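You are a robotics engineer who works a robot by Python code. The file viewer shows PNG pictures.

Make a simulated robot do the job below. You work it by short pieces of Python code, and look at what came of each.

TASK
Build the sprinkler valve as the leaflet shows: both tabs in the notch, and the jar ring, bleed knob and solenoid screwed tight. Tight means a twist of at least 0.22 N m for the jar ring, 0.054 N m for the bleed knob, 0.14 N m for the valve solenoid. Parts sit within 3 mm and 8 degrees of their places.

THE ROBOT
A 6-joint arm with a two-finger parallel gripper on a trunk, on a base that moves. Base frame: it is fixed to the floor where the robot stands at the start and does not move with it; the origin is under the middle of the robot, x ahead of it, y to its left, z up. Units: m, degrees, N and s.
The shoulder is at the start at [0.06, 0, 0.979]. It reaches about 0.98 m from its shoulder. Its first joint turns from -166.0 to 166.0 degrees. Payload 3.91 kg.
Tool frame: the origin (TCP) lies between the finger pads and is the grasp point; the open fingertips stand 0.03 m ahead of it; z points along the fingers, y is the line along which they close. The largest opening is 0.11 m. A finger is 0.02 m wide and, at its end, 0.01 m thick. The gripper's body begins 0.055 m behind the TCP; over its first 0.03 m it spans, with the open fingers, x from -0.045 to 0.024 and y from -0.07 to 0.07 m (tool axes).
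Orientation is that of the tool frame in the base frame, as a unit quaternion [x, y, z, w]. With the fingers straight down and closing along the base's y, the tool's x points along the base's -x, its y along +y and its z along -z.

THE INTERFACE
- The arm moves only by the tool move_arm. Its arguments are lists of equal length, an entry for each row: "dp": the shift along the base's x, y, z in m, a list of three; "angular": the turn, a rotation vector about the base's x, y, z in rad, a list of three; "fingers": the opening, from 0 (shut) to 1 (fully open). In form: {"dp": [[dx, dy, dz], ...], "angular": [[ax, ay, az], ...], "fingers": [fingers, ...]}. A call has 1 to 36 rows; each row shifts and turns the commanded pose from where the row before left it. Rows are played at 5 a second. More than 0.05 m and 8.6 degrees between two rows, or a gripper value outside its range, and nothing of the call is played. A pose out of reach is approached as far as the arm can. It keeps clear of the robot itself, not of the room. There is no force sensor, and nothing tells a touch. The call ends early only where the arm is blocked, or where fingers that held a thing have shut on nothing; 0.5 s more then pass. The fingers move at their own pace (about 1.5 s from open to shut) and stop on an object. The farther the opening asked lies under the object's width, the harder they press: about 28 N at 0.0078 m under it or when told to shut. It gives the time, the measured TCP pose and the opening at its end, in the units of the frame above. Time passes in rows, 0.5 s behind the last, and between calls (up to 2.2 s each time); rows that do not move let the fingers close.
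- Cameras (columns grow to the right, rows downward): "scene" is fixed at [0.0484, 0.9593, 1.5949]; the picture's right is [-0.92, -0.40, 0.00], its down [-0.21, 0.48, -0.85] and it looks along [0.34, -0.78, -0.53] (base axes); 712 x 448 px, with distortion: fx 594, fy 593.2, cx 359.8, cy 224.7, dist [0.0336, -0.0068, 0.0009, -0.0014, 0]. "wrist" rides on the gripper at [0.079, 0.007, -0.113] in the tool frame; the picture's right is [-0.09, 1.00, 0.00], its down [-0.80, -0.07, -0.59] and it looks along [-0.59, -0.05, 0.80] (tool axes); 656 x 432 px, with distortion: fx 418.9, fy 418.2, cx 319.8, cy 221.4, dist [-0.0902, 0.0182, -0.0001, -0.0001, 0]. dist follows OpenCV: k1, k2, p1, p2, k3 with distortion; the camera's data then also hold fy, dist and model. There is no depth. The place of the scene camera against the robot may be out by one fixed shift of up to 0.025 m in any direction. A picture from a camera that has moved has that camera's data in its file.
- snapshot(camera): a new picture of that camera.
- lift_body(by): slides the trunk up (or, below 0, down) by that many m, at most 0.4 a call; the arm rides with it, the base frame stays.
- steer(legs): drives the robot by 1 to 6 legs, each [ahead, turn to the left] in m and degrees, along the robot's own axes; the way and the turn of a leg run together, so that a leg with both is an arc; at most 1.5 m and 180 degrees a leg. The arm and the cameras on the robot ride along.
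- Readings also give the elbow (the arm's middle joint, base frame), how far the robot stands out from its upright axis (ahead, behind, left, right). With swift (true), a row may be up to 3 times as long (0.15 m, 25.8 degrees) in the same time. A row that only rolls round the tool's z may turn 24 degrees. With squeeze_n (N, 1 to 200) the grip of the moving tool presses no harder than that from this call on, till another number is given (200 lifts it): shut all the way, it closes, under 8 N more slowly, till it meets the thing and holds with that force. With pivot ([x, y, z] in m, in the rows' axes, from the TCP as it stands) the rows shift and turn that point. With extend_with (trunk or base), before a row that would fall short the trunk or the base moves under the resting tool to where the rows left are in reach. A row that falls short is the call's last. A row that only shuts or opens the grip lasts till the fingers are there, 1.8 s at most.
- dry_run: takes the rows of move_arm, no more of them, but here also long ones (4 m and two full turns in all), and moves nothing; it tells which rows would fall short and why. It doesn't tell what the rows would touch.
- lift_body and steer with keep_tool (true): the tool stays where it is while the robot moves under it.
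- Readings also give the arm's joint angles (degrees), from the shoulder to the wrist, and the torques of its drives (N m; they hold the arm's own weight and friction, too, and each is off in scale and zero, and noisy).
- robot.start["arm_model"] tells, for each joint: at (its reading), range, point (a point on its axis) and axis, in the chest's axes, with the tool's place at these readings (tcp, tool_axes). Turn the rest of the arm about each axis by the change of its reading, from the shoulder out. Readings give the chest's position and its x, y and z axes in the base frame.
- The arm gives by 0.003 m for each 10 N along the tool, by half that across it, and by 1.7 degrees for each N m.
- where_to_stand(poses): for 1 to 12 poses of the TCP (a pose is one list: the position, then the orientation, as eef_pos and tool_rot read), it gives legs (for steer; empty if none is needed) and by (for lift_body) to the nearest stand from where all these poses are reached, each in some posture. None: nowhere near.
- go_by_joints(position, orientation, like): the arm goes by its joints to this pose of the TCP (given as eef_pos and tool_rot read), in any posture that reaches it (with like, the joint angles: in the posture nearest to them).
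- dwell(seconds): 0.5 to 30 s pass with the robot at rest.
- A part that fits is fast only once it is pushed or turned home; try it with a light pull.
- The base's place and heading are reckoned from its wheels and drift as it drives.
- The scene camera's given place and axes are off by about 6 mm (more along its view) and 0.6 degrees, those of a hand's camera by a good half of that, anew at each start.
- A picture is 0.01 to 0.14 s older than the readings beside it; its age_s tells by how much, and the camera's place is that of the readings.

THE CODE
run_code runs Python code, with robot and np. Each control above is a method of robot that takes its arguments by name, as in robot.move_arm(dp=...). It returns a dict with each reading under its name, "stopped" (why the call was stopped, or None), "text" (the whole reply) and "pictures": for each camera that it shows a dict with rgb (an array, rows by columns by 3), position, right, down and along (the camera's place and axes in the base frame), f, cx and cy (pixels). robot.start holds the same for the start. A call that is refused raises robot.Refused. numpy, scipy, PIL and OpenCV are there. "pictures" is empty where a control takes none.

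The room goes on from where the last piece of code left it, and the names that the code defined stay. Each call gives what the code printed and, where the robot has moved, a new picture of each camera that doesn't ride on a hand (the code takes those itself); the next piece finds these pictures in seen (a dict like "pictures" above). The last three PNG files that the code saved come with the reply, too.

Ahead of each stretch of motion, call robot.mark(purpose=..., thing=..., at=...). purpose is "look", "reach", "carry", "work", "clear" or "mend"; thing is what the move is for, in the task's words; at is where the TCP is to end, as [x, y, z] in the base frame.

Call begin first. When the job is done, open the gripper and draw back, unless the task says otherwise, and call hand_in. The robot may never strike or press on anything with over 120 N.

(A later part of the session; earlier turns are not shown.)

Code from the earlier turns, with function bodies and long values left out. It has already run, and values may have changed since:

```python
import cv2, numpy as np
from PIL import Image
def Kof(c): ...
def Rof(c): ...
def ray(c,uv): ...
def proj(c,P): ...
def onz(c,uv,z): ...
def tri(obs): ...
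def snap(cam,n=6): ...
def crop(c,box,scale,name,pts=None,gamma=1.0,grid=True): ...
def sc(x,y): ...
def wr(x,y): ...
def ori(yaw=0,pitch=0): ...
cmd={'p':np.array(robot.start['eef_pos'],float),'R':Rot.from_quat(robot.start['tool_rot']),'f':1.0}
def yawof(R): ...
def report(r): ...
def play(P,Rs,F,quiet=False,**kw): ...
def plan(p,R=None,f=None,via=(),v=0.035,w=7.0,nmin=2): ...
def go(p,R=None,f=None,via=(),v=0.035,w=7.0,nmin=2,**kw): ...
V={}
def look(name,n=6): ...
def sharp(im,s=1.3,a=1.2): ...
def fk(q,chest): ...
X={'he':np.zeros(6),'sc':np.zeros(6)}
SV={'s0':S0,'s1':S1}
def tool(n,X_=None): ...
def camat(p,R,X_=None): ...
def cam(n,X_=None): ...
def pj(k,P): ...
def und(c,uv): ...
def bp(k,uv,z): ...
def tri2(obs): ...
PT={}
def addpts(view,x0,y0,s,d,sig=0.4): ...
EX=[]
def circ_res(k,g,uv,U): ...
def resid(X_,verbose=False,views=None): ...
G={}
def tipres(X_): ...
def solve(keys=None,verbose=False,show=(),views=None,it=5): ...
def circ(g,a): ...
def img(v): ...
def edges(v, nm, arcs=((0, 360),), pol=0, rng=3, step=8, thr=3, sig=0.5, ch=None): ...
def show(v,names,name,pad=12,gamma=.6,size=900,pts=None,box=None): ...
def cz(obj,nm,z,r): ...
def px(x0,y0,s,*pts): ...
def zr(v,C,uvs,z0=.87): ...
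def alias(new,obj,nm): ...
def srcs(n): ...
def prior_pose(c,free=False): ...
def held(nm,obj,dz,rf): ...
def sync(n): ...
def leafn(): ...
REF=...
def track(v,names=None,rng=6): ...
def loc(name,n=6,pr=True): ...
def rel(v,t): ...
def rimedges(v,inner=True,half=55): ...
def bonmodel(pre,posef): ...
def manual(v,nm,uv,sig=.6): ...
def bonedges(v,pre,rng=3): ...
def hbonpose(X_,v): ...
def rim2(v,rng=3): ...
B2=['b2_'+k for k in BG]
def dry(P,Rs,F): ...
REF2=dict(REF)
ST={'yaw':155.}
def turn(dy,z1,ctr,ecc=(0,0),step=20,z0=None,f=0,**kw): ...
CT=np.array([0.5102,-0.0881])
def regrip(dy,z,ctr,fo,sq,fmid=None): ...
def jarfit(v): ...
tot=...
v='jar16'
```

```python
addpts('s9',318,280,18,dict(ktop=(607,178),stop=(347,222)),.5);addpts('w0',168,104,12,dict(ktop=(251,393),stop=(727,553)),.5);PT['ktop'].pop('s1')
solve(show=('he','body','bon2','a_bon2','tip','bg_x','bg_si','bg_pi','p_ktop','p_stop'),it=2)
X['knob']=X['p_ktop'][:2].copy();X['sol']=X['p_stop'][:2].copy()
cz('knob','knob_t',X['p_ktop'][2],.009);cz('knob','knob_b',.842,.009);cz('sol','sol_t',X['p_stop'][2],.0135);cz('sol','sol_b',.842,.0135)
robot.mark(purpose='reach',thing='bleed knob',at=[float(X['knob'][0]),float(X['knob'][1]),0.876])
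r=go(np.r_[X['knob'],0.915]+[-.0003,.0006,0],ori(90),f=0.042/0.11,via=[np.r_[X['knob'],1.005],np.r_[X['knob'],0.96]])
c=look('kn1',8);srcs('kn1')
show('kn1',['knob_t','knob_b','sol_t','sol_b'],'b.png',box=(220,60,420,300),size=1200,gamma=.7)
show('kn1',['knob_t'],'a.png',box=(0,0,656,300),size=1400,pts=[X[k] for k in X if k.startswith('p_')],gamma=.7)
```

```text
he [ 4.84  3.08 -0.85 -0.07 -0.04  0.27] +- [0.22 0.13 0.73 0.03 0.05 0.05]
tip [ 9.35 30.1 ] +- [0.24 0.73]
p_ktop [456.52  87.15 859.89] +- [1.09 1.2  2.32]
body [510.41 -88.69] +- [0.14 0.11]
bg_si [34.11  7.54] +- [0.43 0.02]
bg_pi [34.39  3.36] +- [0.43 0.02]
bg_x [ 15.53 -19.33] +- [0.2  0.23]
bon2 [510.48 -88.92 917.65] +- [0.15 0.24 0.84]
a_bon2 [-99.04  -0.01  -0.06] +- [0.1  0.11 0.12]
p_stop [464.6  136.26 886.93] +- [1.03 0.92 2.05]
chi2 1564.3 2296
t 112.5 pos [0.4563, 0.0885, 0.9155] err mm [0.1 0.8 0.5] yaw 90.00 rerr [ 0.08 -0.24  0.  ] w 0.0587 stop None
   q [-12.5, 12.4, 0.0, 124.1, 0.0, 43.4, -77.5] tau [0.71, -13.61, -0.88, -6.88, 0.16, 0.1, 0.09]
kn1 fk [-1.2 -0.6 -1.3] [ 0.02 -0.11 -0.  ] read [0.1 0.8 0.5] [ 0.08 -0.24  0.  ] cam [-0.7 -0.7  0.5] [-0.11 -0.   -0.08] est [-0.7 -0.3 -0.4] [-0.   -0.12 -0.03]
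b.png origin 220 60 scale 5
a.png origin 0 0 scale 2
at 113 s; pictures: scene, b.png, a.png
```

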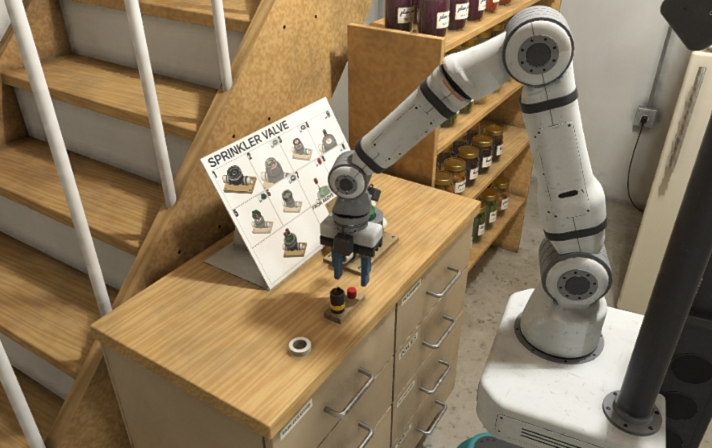

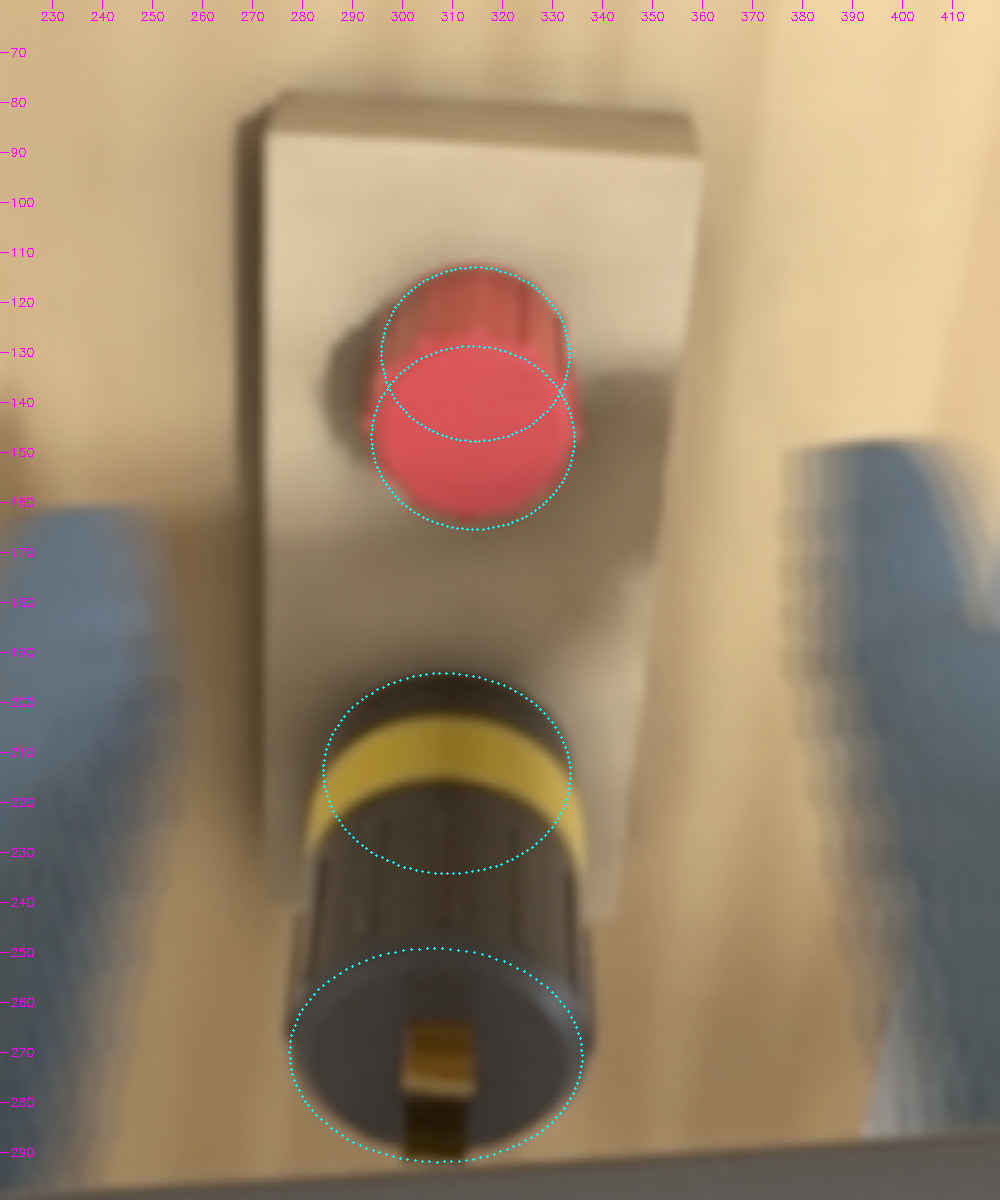

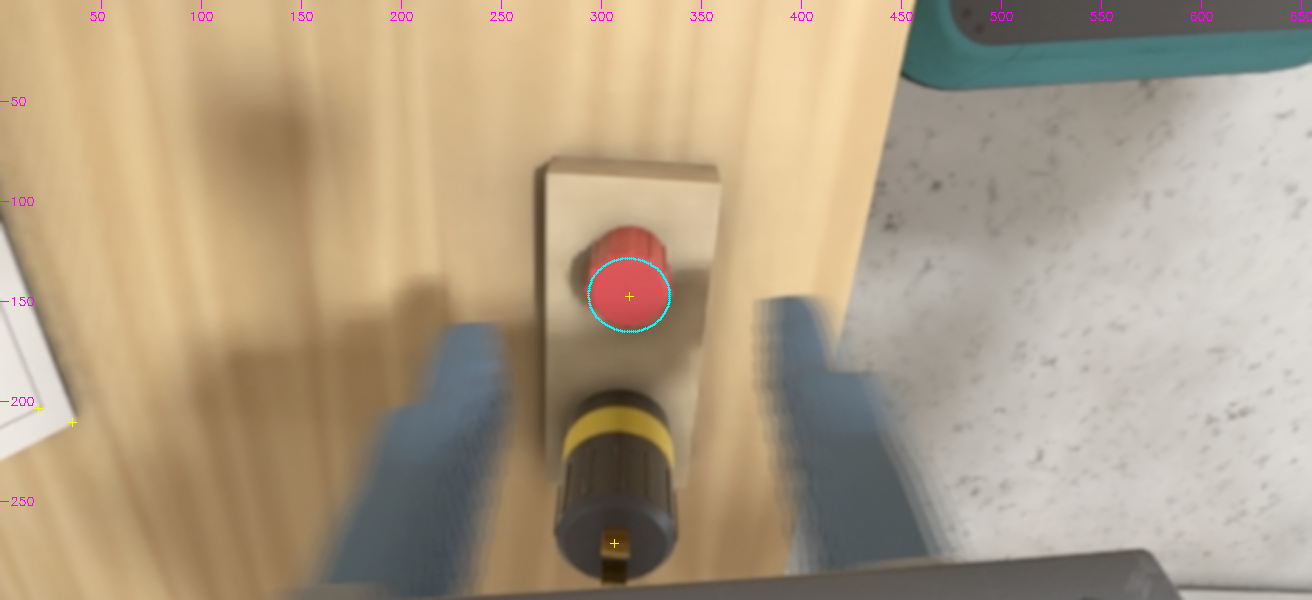

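```python
c=look('kn1',8)
addpts('kn1',220,60,5,dict(ktop=(472,424),stop=(440,1060),bk1=(706,160)),.4);addpts('w0',168,104,12,dict(bk1=(72,122),bk2=(1012,160)),.6);addpts('s9',318,280,18,dict(bk1=(848,265),bk2=(408,716)),.6);addpts('sup4',0,0,3,dict(bk3=(1793,250)),1.5);addpts('kn1',220,60,5,dict(bk3=(264,132)),.5)
addpts('kn1',0,0,2,dict(cL=(74,425)),.6)
solve(['v_kn1','p_ktop','p_stop','p_bk1','p_bk2','p_bk3'],show='all')
X['knob']=bp(cam('kn1'),px(220,60,5,(472,424)),X['p_ktop'][2])[:2];X['knob_t'][0]=X['p_ktop'][2];X['sol']=X['p_stop'][:2].copy();X['sol_t'][0]=X['p_stop'][2]
print(X['knob'],tool('kn1')[0])
r=go(rel('kn1',np.r_[X['knob'],0.8765]),f=0.03/0.11,v=0.012,squeeze_n=14)
c=look('kn2',6);srcs('kn2')
show('kn2',['knob_t','knob_b'],'b.png',pad=45,size=1000,gamma=.8)
```

```text
v_kn1 [ 0.37 -0.02 -0.17 -0.01  0.01 -0.04] +- [0.26 0.31 0.37 0.07 0.06 0.07]
p_ktop [456.94  86.21 858.33] +- [0.29 0.34 0.66]
p_stop [464.63 136.21 886.83] +- [0.29 0.39 0.51]
p_bk1 [434.16  69.89 841.62] +- [0.31 0.37 0.85]
p_bk2 [447.85 159.33 842.3 ] +- [1.04 0.96 2.15]
p_bk3 [473.7   63.73 841.01] +- [0.48 1.05 2.66]
chi2 1573.6 2322
[0.4569 0.0862] [0.4559 0.0874 0.9145]
t 114.6 pos [0.4587, 0.0873, 0.8773] err mm [1.4 0.8 0.3] yaw 90.08 rerr [-0.   -0.16  0.08] w 0.03 stop None
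   q [-12.2, 16.7, 0.0, 125.6, 0.0, 37.6, -77.8] tau [0.1, -14.68, -0.9, -6.4, 0.0, 0.05, 0.16]
kn2 fk [ 1.  -0.8 -0.9] [ 0.02 -0.11 -0.  ] read [1.4 0.8 0.3] [-0.   -0.16  0.08] cam [ 0.8  0.1 -1. ] [ 0.02 -0.07 -0.04] est [ 1.1 -0.2 -0.6] [ 0.01 -0.11  0.01]
b.png origin 250 105 scale 6
at 115 s; pictures: scene, b.png
```

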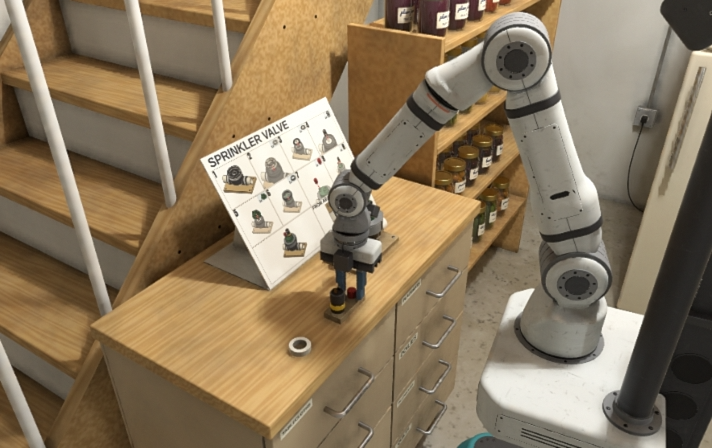

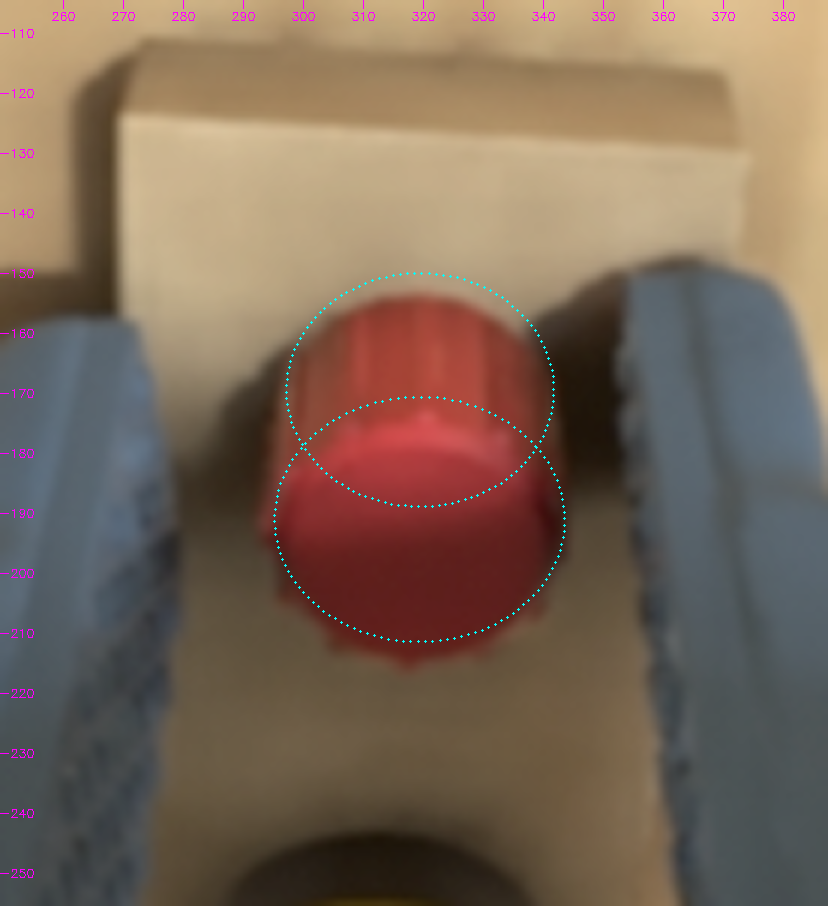

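```python
addpts('kn2',250,105,6,dict(ktop=(415,539),bk1=(752,152),bk3=(117,113)),.4)
solve(['v_kn1','v_kn2','p_ktop','p_stop','p_bk1','p_bk2','p_bk3'],show='all')
p0=tool('kn2')[0];d=X['p_ktop'][:2]-p0[:2];print(p0,d)
p=cmd['p']+np.r_[d*0.7,0]
r=play([p,p],[cmd['R']]*2,[0.024/0.11,0],squeeze_n=12)
c=look('kn3',4);srcs('kn3')
assert 0.015<r['width']<0.021
robot.mark(purpose='carry',thing='bleed knob',at=[0.5135,-0.0698,0.995])
r=go(cmd['p']+[0,0,0.03],v=0.012)
c=look('kn4',6);srcs('kn4')
crop(V['kn3'],(250,105,390,255),6,'a.png',gamma=.8);crop(V['kn4'],(250,75,390,225),6,'b.png',gamma=.8)
SV['s10']=snap('scene',12);crop(SV['s10'],(325,262,377,310),18,'s.png',gamma=.6)
```

```text
v_kn1 [ 0.4   0.15 -0.05 -0.01  0.02 -0.04] +- [0.24 0.28 0.35 0.07 0.06 0.07]
v_kn2 [-0.24 -0.47 -0.37 -0.    0.   -0.  ] +- [0.24 0.31 0.42 0.07 0.07 0.07]
p_ktop [456.98  86.35 858.63] +- [0.24 0.33 0.57]
p_stop [464.64 136.31 887.02] +- [0.27 0.38 0.49]
p_bk1 [434.13  70.03 841.81] +- [0.25 0.35 0.75]
p_bk2 [447.85 159.33 842.3 ] +- [1.04 0.96 2.15]
p_bk3 [473.77  63.85 841.44] +- [0.43 0.93 2.22]
chi2 1577.8 2334
[0.4581 0.0858 0.8761] [-0.0011  0.0005]
t 115.9 pos [0.4572, 0.086, 0.8784] err mm [ 0.7 -0.8  1.4] yaw 90.08 rerr [-0.   -0.16  0.08] w 0.0171 stop None
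   q [-12.3, 16.5, 0.0, 125.8, -0.1, 37.6, -77.6] tau [0.34, -13.49, -0.85, -6.35, 0.05, 0.07, 0.15]
kn3 fk [ 0.2 -1.  -0.2] [-0.04 -0.12 -0.02] read [ 0.7 -0.8  1.4] [-0.   -0.16  0.08] cam [-0.4 -1.7  1.2] [0.02 0.02 0.03] est [ 0.1 -1.1  0.5] [-0.01 -0.09  0.03]
t 117.0 pos [0.4565, 0.0874, 0.9067] err mm [-0.   0.6 -0.3] yaw 90.08 rerr [-0.   -0.16  0.08] w 0.017 stop None
   q [-12.4, 13.3, 0.0, 124.4, -0.1, 42.2, -77.5] tau [0.61, -13.63, -0.86, -6.96, 0.05, 0.15, 0.08]
kn4 fk [-0.4 -0.3 -1.1] [-0.04 -0.12 -0.03] read [-0.   0.6 -0.3] [-0.   -0.16  0.08] cam [-0.5 -0.   0.2] [-0.01  0.01 -0.05] est [-0.4 -0.  -0.6] [-0.02 -0.09  0.  ]
at 117 s; pictures: scene, a.png, b.png, s.png
```

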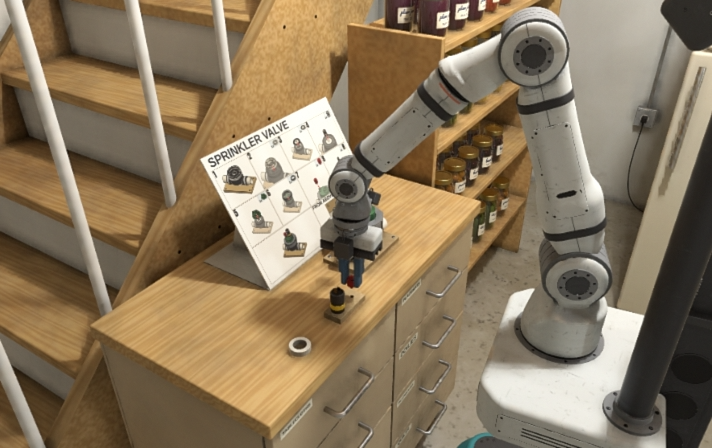

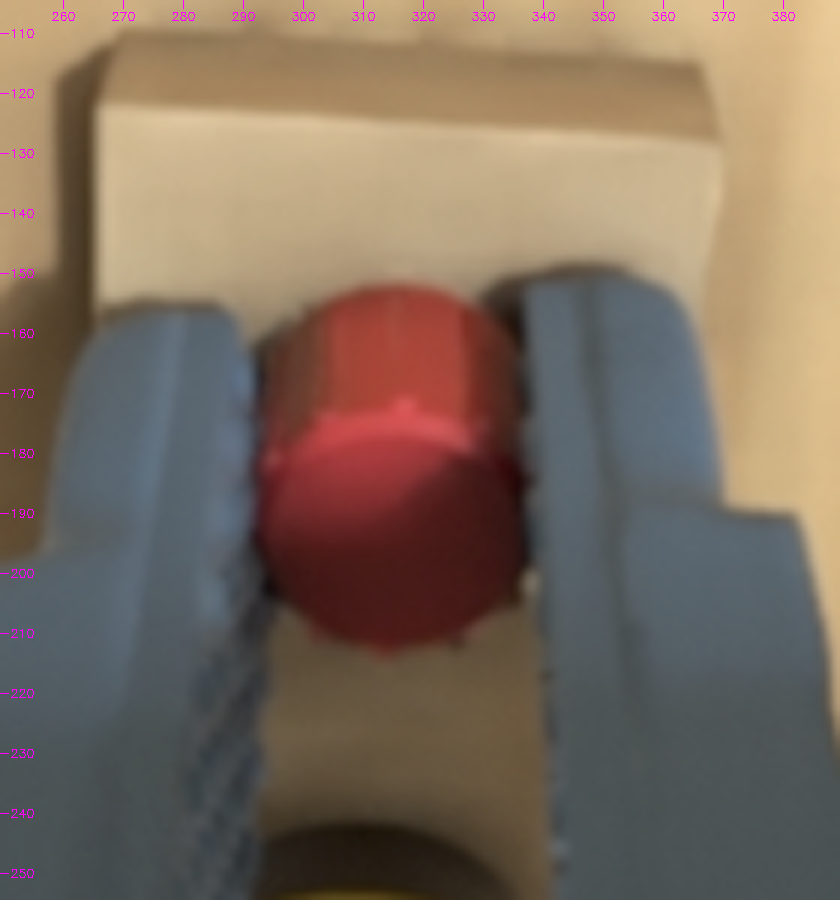

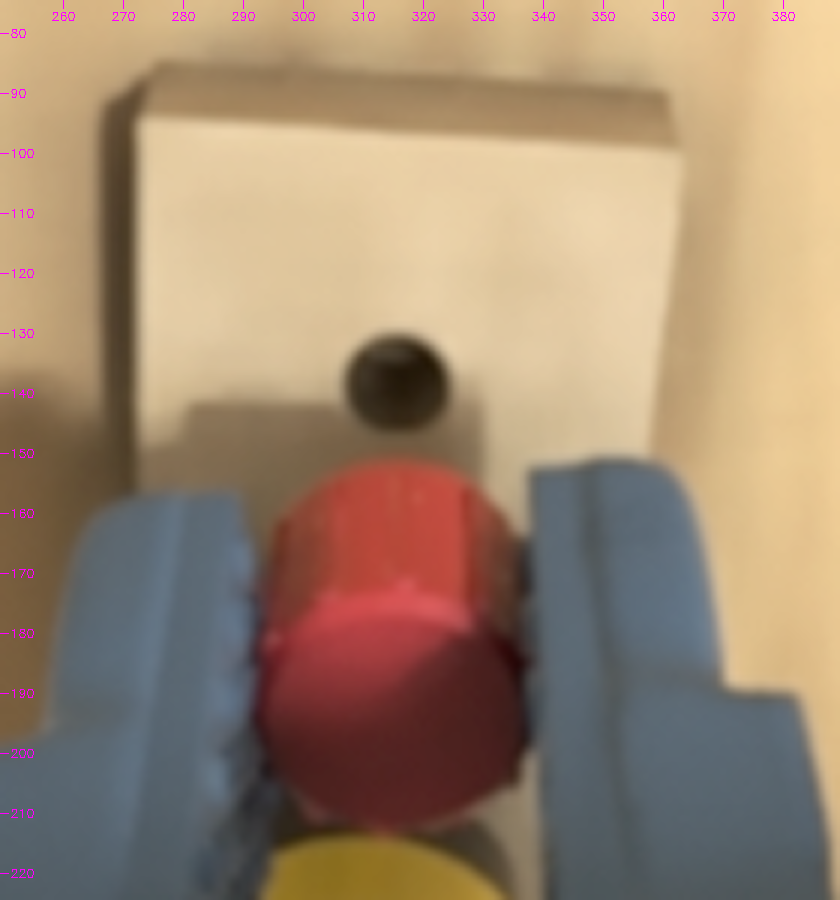

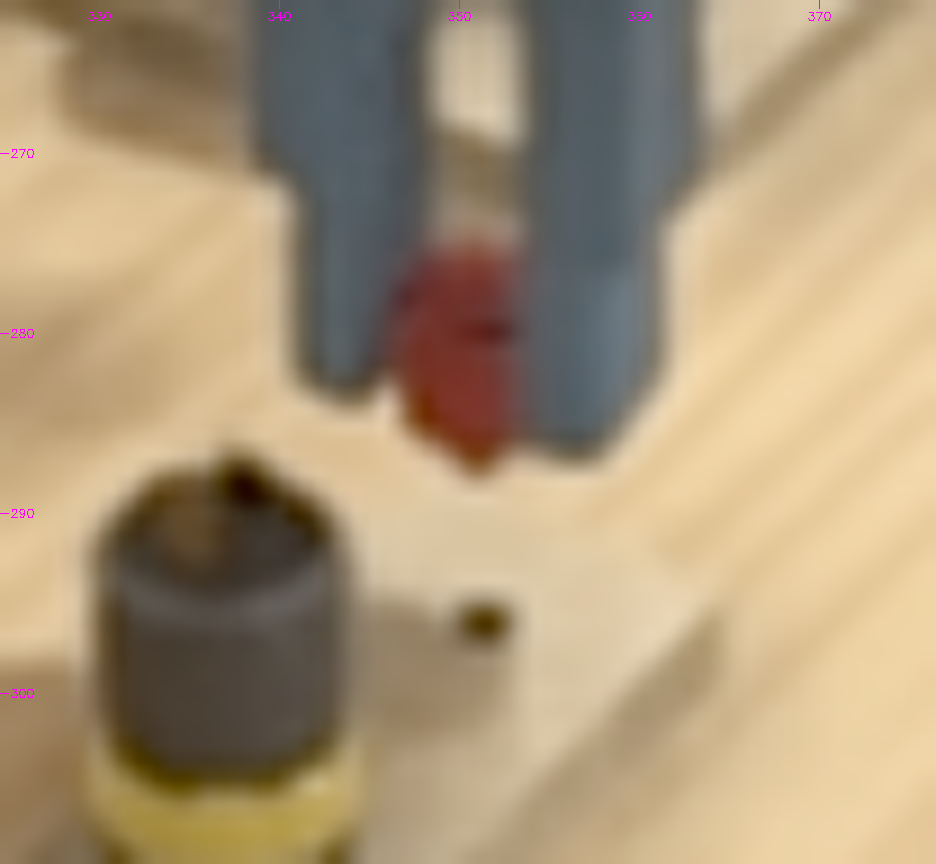

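```python
addpts('kn4',250,75,6,dict(bk1=(684,150),bk3=(136,116)),.4);addpts('kn3',250,105,6,dict(bk1=(725,142),bk3=(95,104)),.4)
solve(['v_kn3','v_kn4'],views=['kn3','kn4'])
p,R=tool('kn4');k=cam('kn4');hz=tool('kn3')[0][2]-X['p_ktop'][2];print(p,hz)
Pt=bp(k,[[315,192.3]],p[2]-hz);Pb=bp(k,[[316,151.3]],p[2]-hz-.0165)+[0,.009,0];Ph=bp(k,px(250,75,6,(398,382)),X['p_bk1'][2])
for P in(Pt,Pb,Ph):print(P,R.inv().apply(P-p))
print(pj(cam('s10'),[p-[0,0,t] for t in(.035,.040,.043,.046)]))
PORT=G['b2_pi'](X,0)[0];HOLE=G['b2_si'](X,0)[0];print(PORT,HOLE)
t=np.r_[PORT[:2]+[-.0003,.0005],1.018]
r=go(t,ori(155),via=[[0.4565,0.0868,1.0],[0.485,0.01,1.04],t+[0,0,.015]],v=0.035);ST['yaw']=155.
REF['sB']=('jar4','z',.0075);REF['sC']=('jar4','z',.0075)
c=loc('kn5',8)
show('kn5',B2,'b.png',box=(240,85,440,235),size=1200,gamma=.7)
```

```text
chi2 91.7 292
[0.4564 0.0868 0.9065] 0.018967257777257607
[0.4567 0.0873 0.8875] [-0.0005 -0.0003  0.019 ]
[0.4557 0.0876 0.871 ] [-0.0008  0.0008  0.0355]
[0.4568 0.0866 0.8418] [ 0.0001 -0.0003  0.0647]
[[351.3979 284.7715]
 [351.4209 286.7542]
 [351.4347 287.9397]
 [351.4485 289.1222]]
[ 0.5136 -0.0698  0.952 ] [ 0.5081 -0.1042  0.9518]
t 120.2 pos [0.5137, -0.0705, 1.0182] err mm [ 0.4 -1.2  0.2] yaw 155.04 rerr [-0.25 -0.06  0.04] w 0.017 stop None
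   q [8.7, 11.2, 0.0, 107.0, -0.2, 61.8, -163.7] tau [0.77, -13.56, -0.94, -8.7, 0.15, 0.09, 0.1]
track kn5 [('sB', [0.4, 0.0], 0.99)]
chi2 91.5 292
kn5 fk [-0.5 -1.  -0.9] [-0.17  0.02  0.09] read [ 0.4 -1.2  0.2] [-0.25 -0.06  0.04] cam [-1.3 -1.1  0.5] [-0.2  -0.01  0.03] est [-0.4 -0.9 -0.4] [-0.19 -0.03  0.05]
tool [ 0.5129 -0.0702  1.0176] yaw 155.05
b.png origin 240 85 scale 6
at 120 s; pictures: scene, b.png
```

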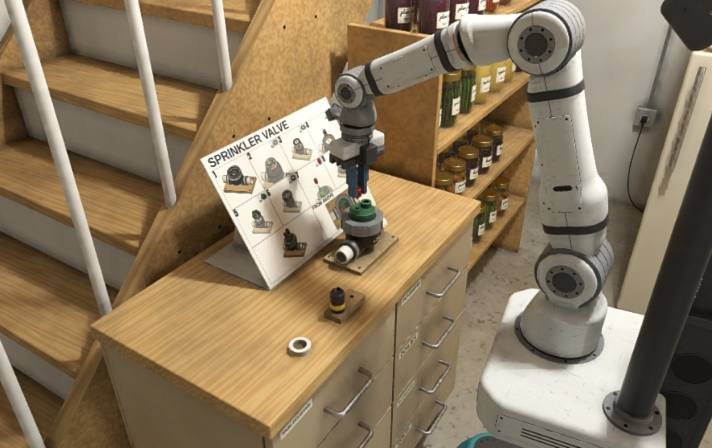

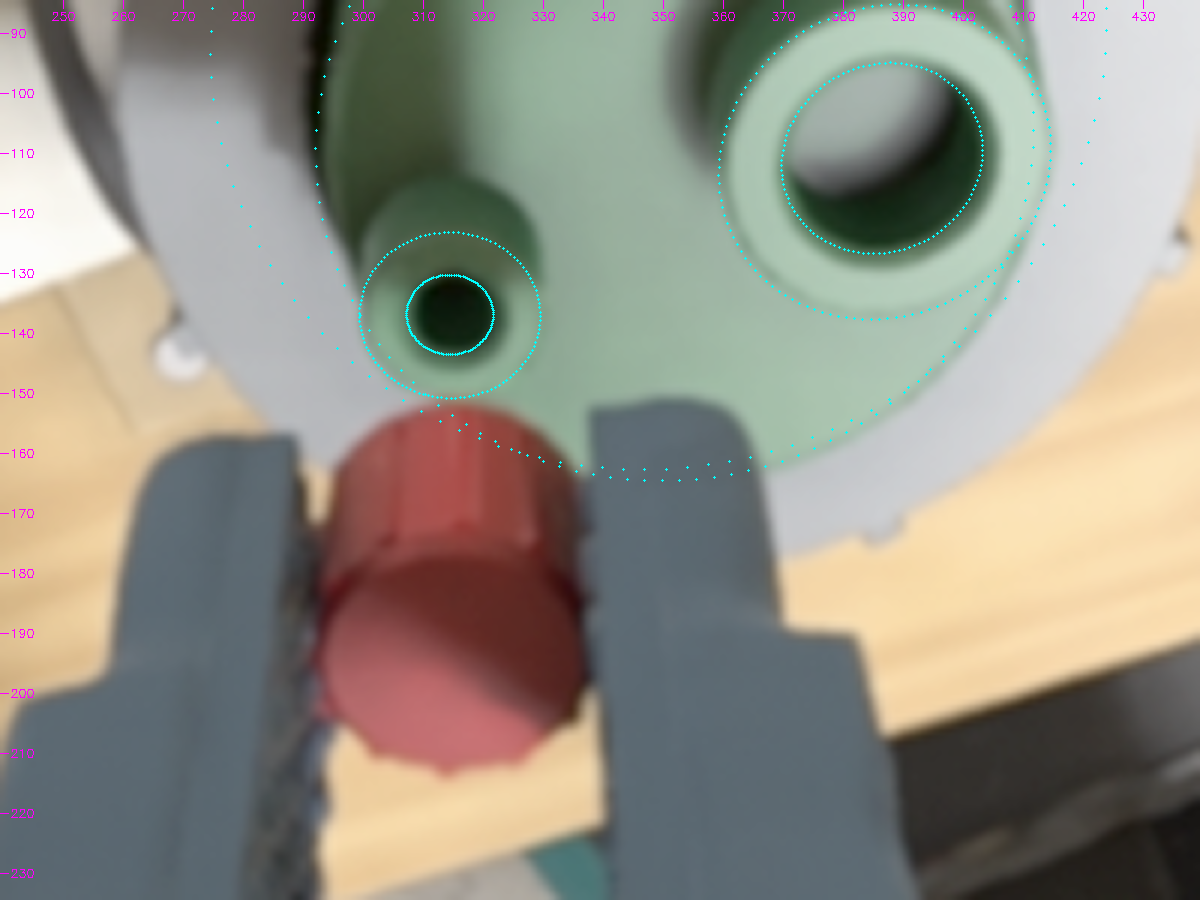

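```python
X['hkn']=np.array([-.0006,0,.043]);held('hkn_tip','hkn',0,.003);held('hkn_t','hkn',-.024,.009);held('hkn_b','hkn',-.0075,.009)
print(edges('kn5','b2_pi',pol=1,rng=2.5,step=30,thr=1),edges('kn5','b2_si',pol=1,rng=2.5,step=15,thr=1,sig=1))
solve(['v_kn5'],views=['kn5'],verbose=True)
d=PORT[:2]-G['hkn_tip'](X,'kn5')[0][:2];print(d)
X['p_boss']=G['b2_so'](X,0)[0].copy();PT['boss']={'kn5':(pj(cam('kn5'),X['p_boss'])[0],.3)};REF['boss']=('kn5','z',.0115)
EX.append(lambda X_:(X_['p_boss']-G['b2_so'](X_,0)[0])/1e-4)
r=go(cmd['p']+np.r_[d*.7,-0.0195],via=[cmd['p']+np.r_[d*.7,-0.004]],v=0.008)
c=loc('kn6',6);print(G['hkn_tip'](X,'kn6')[0],PORT)
show('kn6',B2+['hkn_tip','hkn_t','hkn_b'],'b.png',box=(240,85,440,235),size=1200,gamma=.7)
SV['s11']=snap('scene',8);crop(SV['s11'],(335,180,385,225),18,'s.png',gamma=.6)
```

```text
8 16
  edge kn5 b2_pi 8 mean 0.06 sd 0.49
  edge kn5 b2_si 16 mean -1.34 sd 0.45
chi2 132.0 316
[0.0012 0.0002]
t 121.4 pos [0.5151, -0.0693, 0.9977] err mm [ 1.  -0.1 -0.8] yaw 154.93 rerr [ 0.14  0.09 -0.07] w 0.017 stop None
   q [8.7, 12.6, 0.0, 108.4, 0.0, 59.1, -163.6] tau [0.22, -14.39, -0.94, -8.19, 0.09, 0.04, 0.15]
track kn6 [('sB', [0.1, 0.2], 0.99), ('boss', [0.4, -0.4], 0.99)]
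chi2 93.3 303
kn6 fk [ 0.6 -0.9 -1. ] [ 0.02  0.09 -0.1 ] read [ 1.  -0.1 -0.8] [ 0.14  0.09 -0.07] cam [ 0.8 -1.5  0.9] [ 0.01  0.16 -0.11] est [ 0.7 -0.7 -0.3] [ 0.04  0.08 -0.07]
tool [ 0.5148 -0.0699  0.9982] yaw 154.93
[ 0.5142 -0.0696  0.9552] [ 0.5136 -0.0698  0.952 ]
b.png origin 240 85 scale 6
at 121 s; pictures: scene, b.png, s.png
```

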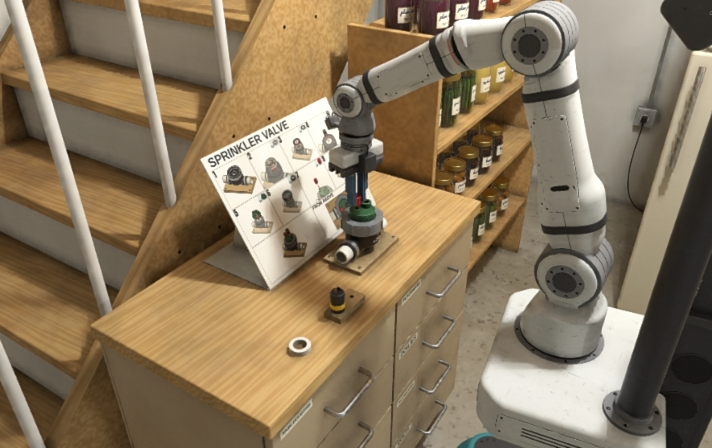

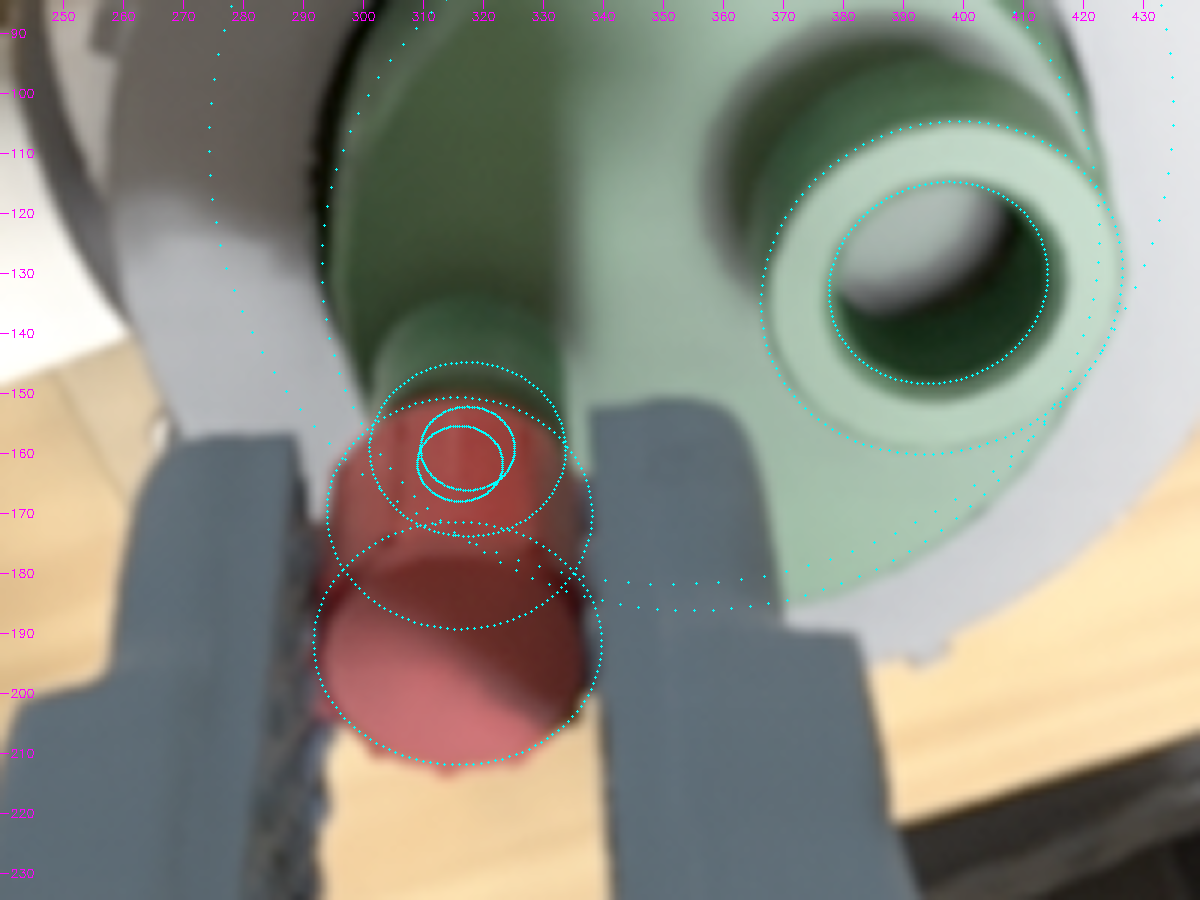

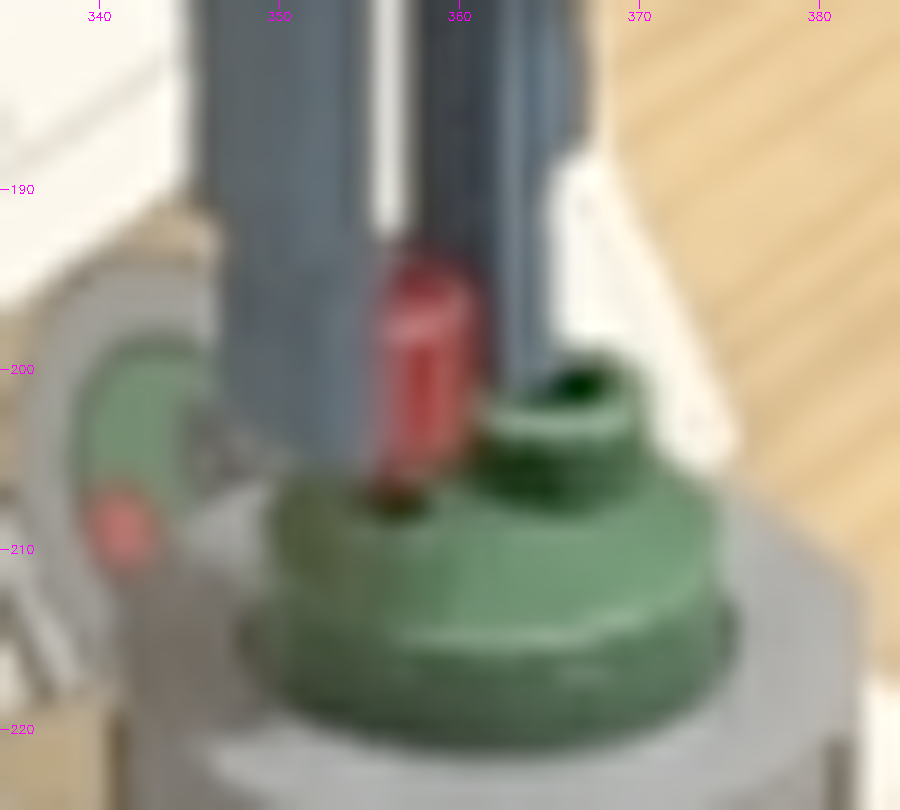

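```python
p=cmd['p'].copy()
r=play([p+[-.0006,-.0003,-.001],p+[-.0007,-.0003,-.004],p+[-.0007,-.0003,-.0065]],[cmd['R']]*3,[0]*3)
c=loc('kn7',6);print(G['hkn_tip'](X,'kn7')[0],PORT,cmd['p'])
show('kn7',B2+['hkn_tip','hkn_t','hkn_b'],'b.png',box=(240,85,440,235),size=1200,gamma=.7)
```

```text
t 122.5 pos [0.5123, -0.0703, 0.9922] err mm [-1.1 -0.8  0.2] yaw 154.93 rerr [ 0.14  0.09 -0.07] w 0.017 stop None
   q [8.8, 12.8, 0.0, 109.2, 0.0, 58.2, -163.8] tau [0.51, -14.54, -0.9, -8.02, 0.09, 0.01, 0.12]
track kn7 [('sB', [0.5, 0.6], 0.99), ('boss', [0.8, 0.1], 0.98)]
chi2 94.5 309
kn7 fk [-0.6 -1.1 -0.8] [ 0.03  0.19 -0.  ] read [-1.1 -0.8  0.2] [ 0.14  0.09 -0.07] cam [-0.4 -2.   1.5] [-0.09  0.22 -0.15] est [-0.4 -1.   0.1] [ 0.02  0.12 -0.05]
tool [ 0.513  -0.0705  0.9921] yaw 154.95
[ 0.5123 -0.0702  0.9491] [ 0.5136 -0.0698  0.952 ] [ 0.5134 -0.0695  0.992 ]
b.png origin 240 85 scale 6
at 122 s; pictures: scene, b.png
```

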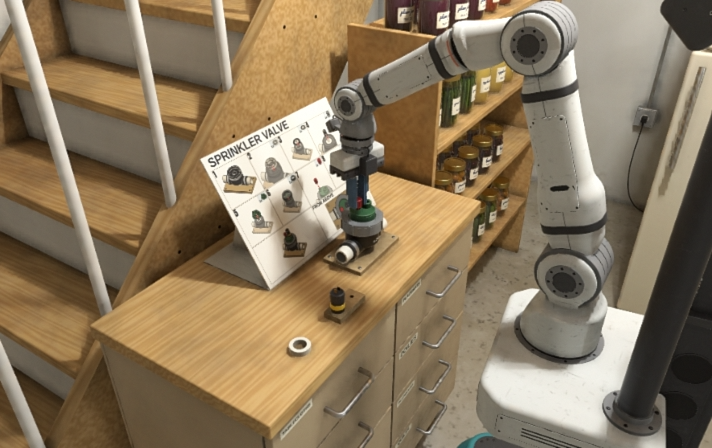

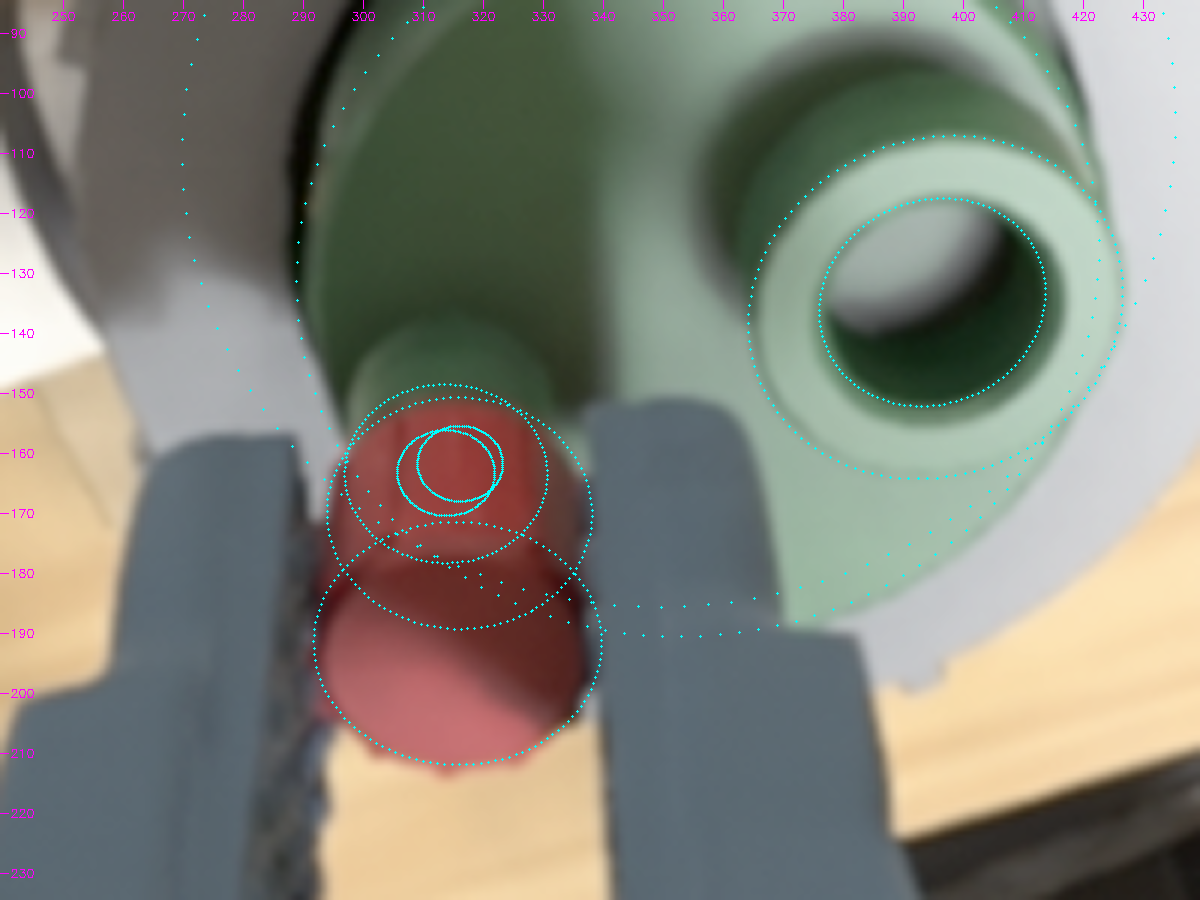

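```python
p=cmd['p'].copy()
r=play([p+[.0006,.0001,-.0008],p+[.0006,.0001,-.002]],[cmd['R']]*2,[0]*2)
c=loc('kn8',6);print(G['hkn_tip'](X,'kn8')[0],PORT,cmd['p'])
show('kn8',['b2_so','b2_po','hkn_t','hkn_b'],'b.png',box=(240,85,440,235),size=1200,gamma=.7)
```

```text
t 123.2 pos [0.5145, -0.0697, 0.9898] err mm [ 0.5 -0.3 -0.2] yaw 154.93 rerr [ 0.02  0.11 -0.07] w 0.017 stop None
   q [8.7, 13.0, 0.0, 109.1, -0.1, 58.0, -163.6] tau [-0.18, -13.76, -0.94, -8.18, 0.09, -0.16, 0.15]
track kn8 [('sB', [0.4, -1.0], 0.99), ('boss', [0.2, -2.2], 0.98)]
chi2 98.1 315
kn8 fk [ 0.  -1.   0.3] [-0.07  0.1  -0.05] read [ 0.5 -0.3 -0.2] [ 0.02  0.11 -0.07] cam [ 0.1 -2.4  0.6] [-0.09  0.07 -0.06] est [-0.5 -0.7  0.5] [-0.03  0.07 -0.06]
tool [ 0.5135 -0.0702  0.9905] yaw 154.94
[ 0.5129 -0.0699  0.9475] [ 0.5136 -0.0698  0.952 ] [ 0.514  -0.0694  0.99  ]
b.png origin 240 85 scale 6
at 123 s; pictures: scene, b.png
```

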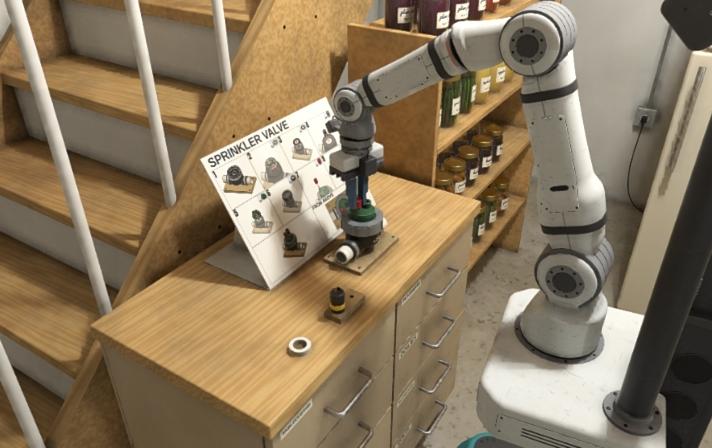

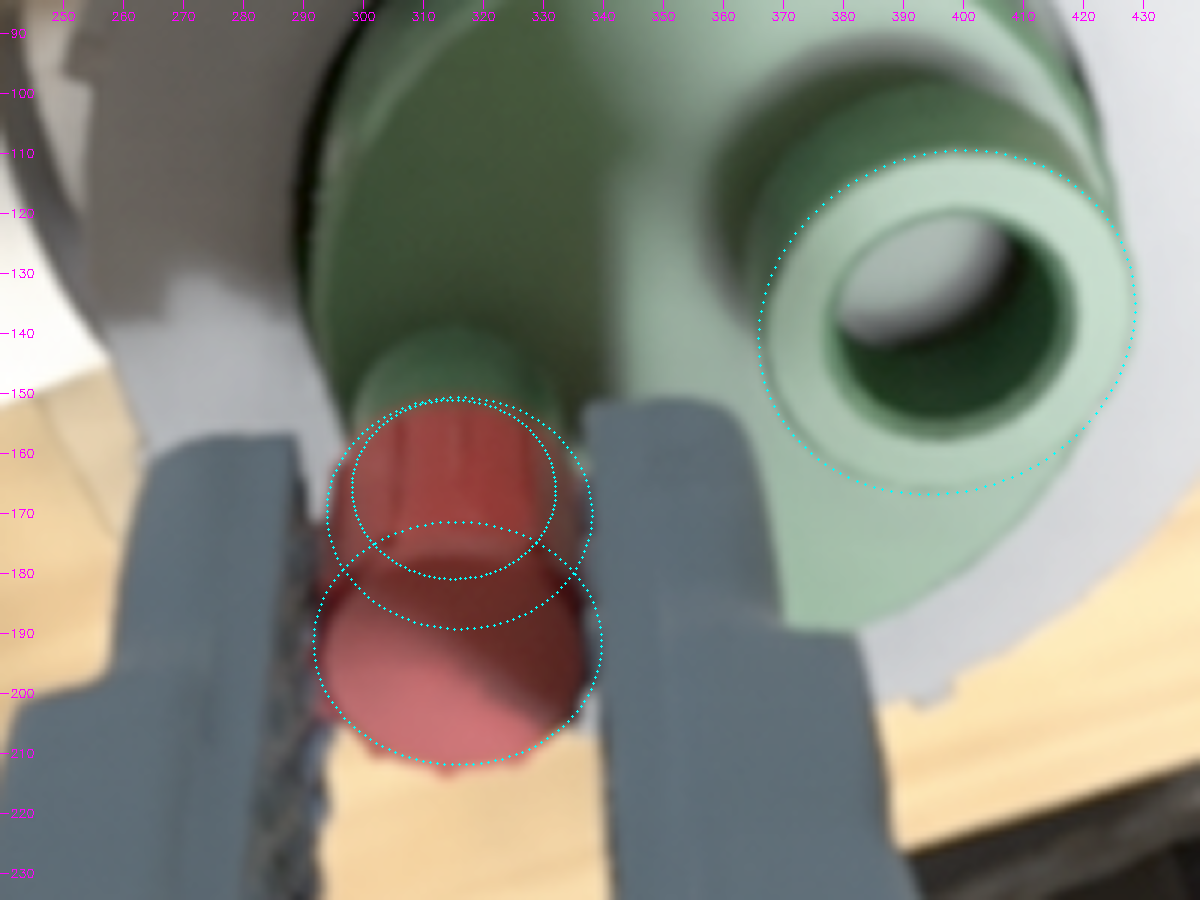

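```python
robot.mark(purpose='work',thing='bleed knob',at=[0.5136,-0.0698,0.988])
CK=np.array([0.5136,-0.0692])
def strip(vs,box,s,name,gamma=.7):
    x0,y0,x1,y1=box;ims=[cv2.resize((255*(V[v]['rgb'][y0:y1,x0:x1]/255.)**gamma).astype(np.uint8),None,fx=s,fy=s,interpolation=cv2.INTER_CUBIC) for v in vs]
    for im,v in zip(ims,vs):cv2.putText(im,v,(5,20),0,.7,(255,255,0),2)
    Image.fromarray(np.hstack(ims)).save(name)
r=turn(-100,0.9882,CK,(-.0005,0),step=20,z0=0.9888,squeeze_n=9)
c=loc('kn9',4)
strip(['kn8','kn9'],(270,120,360,225),8,'a.png')
```

```text
t 124.6 pos [0.5146, -0.0699, 0.9895] err mm [ 1.3 -0.3  1.3] yaw 55.18 rerr [ 0.06 -0.36  0.18] w 0.017 stop None
   q [8.8, 12.9, 0.0, 109.4, 0.1, 57.4, -63.9] tau [0.98, -12.2, -0.96, -5.79, -0.19, 0.26, 0.17]
track kn9 [('sA', [-0.0, -0.7], 0.94), ('red', [0.8, 0.3], 1.0), ('ls', [-0.2, -0.2], 0.93), ('l2', [-0.2, -0.5], 0.92)]
chi2 110.5 325
kn9 fk [ 0.8 -0.8  1.2] [ 0.04 -0.32  0.04] read [ 1.3 -0.3  1.3] [ 0.06 -0.36  0.18] cam [1.1 0.  2.1] [ 0.08 -0.29  0.07] est [ 1.  -0.3  1.7] [ 0.08 -0.33  0.04]
tool [ 0.5144 -0.07    0.9899] yaw 55.04
at 125 s; pictures: scene, a.png
```

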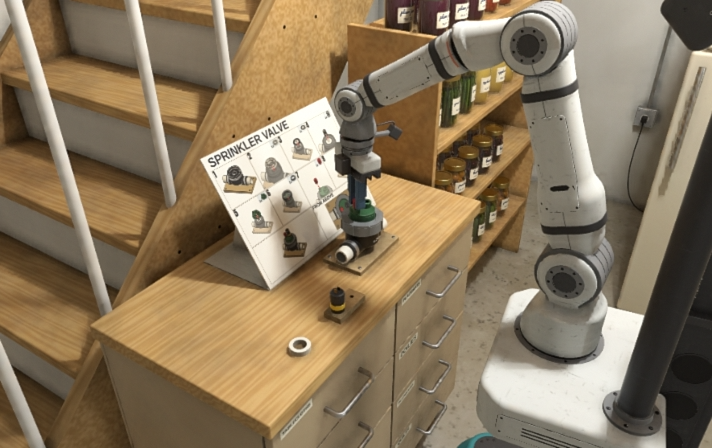

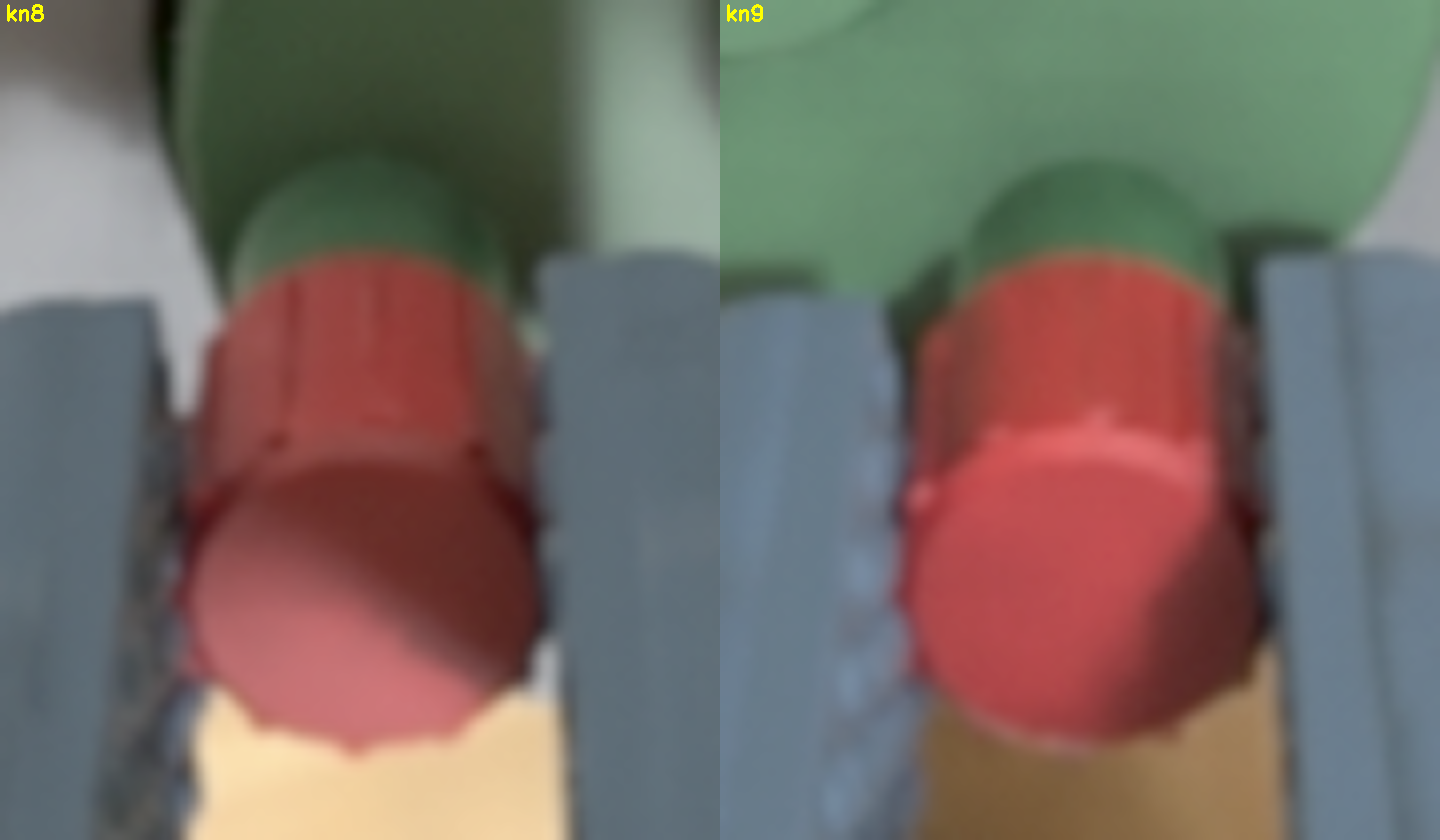

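```python
vs=['kn9']
for i,da in enumerate([80,75,75]):
    r=turn(-da,0.9882-0.00025*(i+1),CK,(-.0005,0),step=20)
    c=look('kn10_%d'%i,4);vs.append('kn10_%d'%i);srcs(vs[-1])
    if r['joint torques'][6]>.27 or r['stopped']: break
strip(vs,(280,125,350,222),6,'a.png')
```

```text
t 125.8 pos [0.5142, -0.0702, 0.9901] err mm [ 1.1 -1.2  2.1] yaw -24.96 rerr [-0.19 -0.31  0.04] w 0.017 stop None
   q [8.7, 12.8, 0.0, 109.5, -0.2, 57.3, 16.4] tau [0.57, -11.81, -0.86, -5.74, 0.31, 0.45, 0.1]
kn10_0 fk [ 0.9 -1.8  1.5] [-0.23 -0.38  0.  ] read [ 1.1 -1.2  2.1] [-0.19 -0.31  0.04] cam [ 1.8 -1.6  1.2] [-0.08 -0.29 -0.04] est [ 1.1 -1.5  1.6] [-0.17 -0.33  0.  ]
t 127.2 pos [0.5143, -0.0698, 0.9899] err mm [ 0.6 -1.1  2.2] yaw -100.23 rerr [-0.26 -0.22 -0.23] w 0.017 stop None
   q [8.6, 13.0, 0.0, 109.4, -0.2, 57.5, 91.7] tau [-0.37, -11.9, -0.89, -6.29, 0.65, 0.13, 0.07]
kn10_1 fk [ 0.2 -1.3  0.8] [-0.18 -0.08 -0.2 ] read [ 0.6 -1.1  2.2] [-0.26 -0.22 -0.23] cam [ 1.2 -1.9  2.6] [-0.24 -0.17 -0.28] est [ 0.6 -1.4  1.6] [-0.23 -0.16 -0.23]
t 128.3 pos [0.5142, -0.0698, 0.9897] err mm [ 0.1 -0.6  2.3] yaw -174.96 rerr [-0.22 -0.24  0.04] w 0.017 stop None
   q [8.7, 12.9, 0.0, 109.5, -0.2, 57.4, 166.3] tau [0.89, -11.87, -0.78, -6.12, 0.02, 0.31, 0.16]
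kn10_2 fk [-0.6 -1.2  1.2] [-0.2  -0.18  0.1 ] read [ 0.1 -0.6  2.3] [-0.22 -0.24  0.04] cam [ 0.4 -1.9  2.4] [-0.18 -0.26  0.14] est [-0.1 -1.2  1.8] [-0.2  -0.23  0.1 ]
at 128 s; pictures: scene, a.png
```

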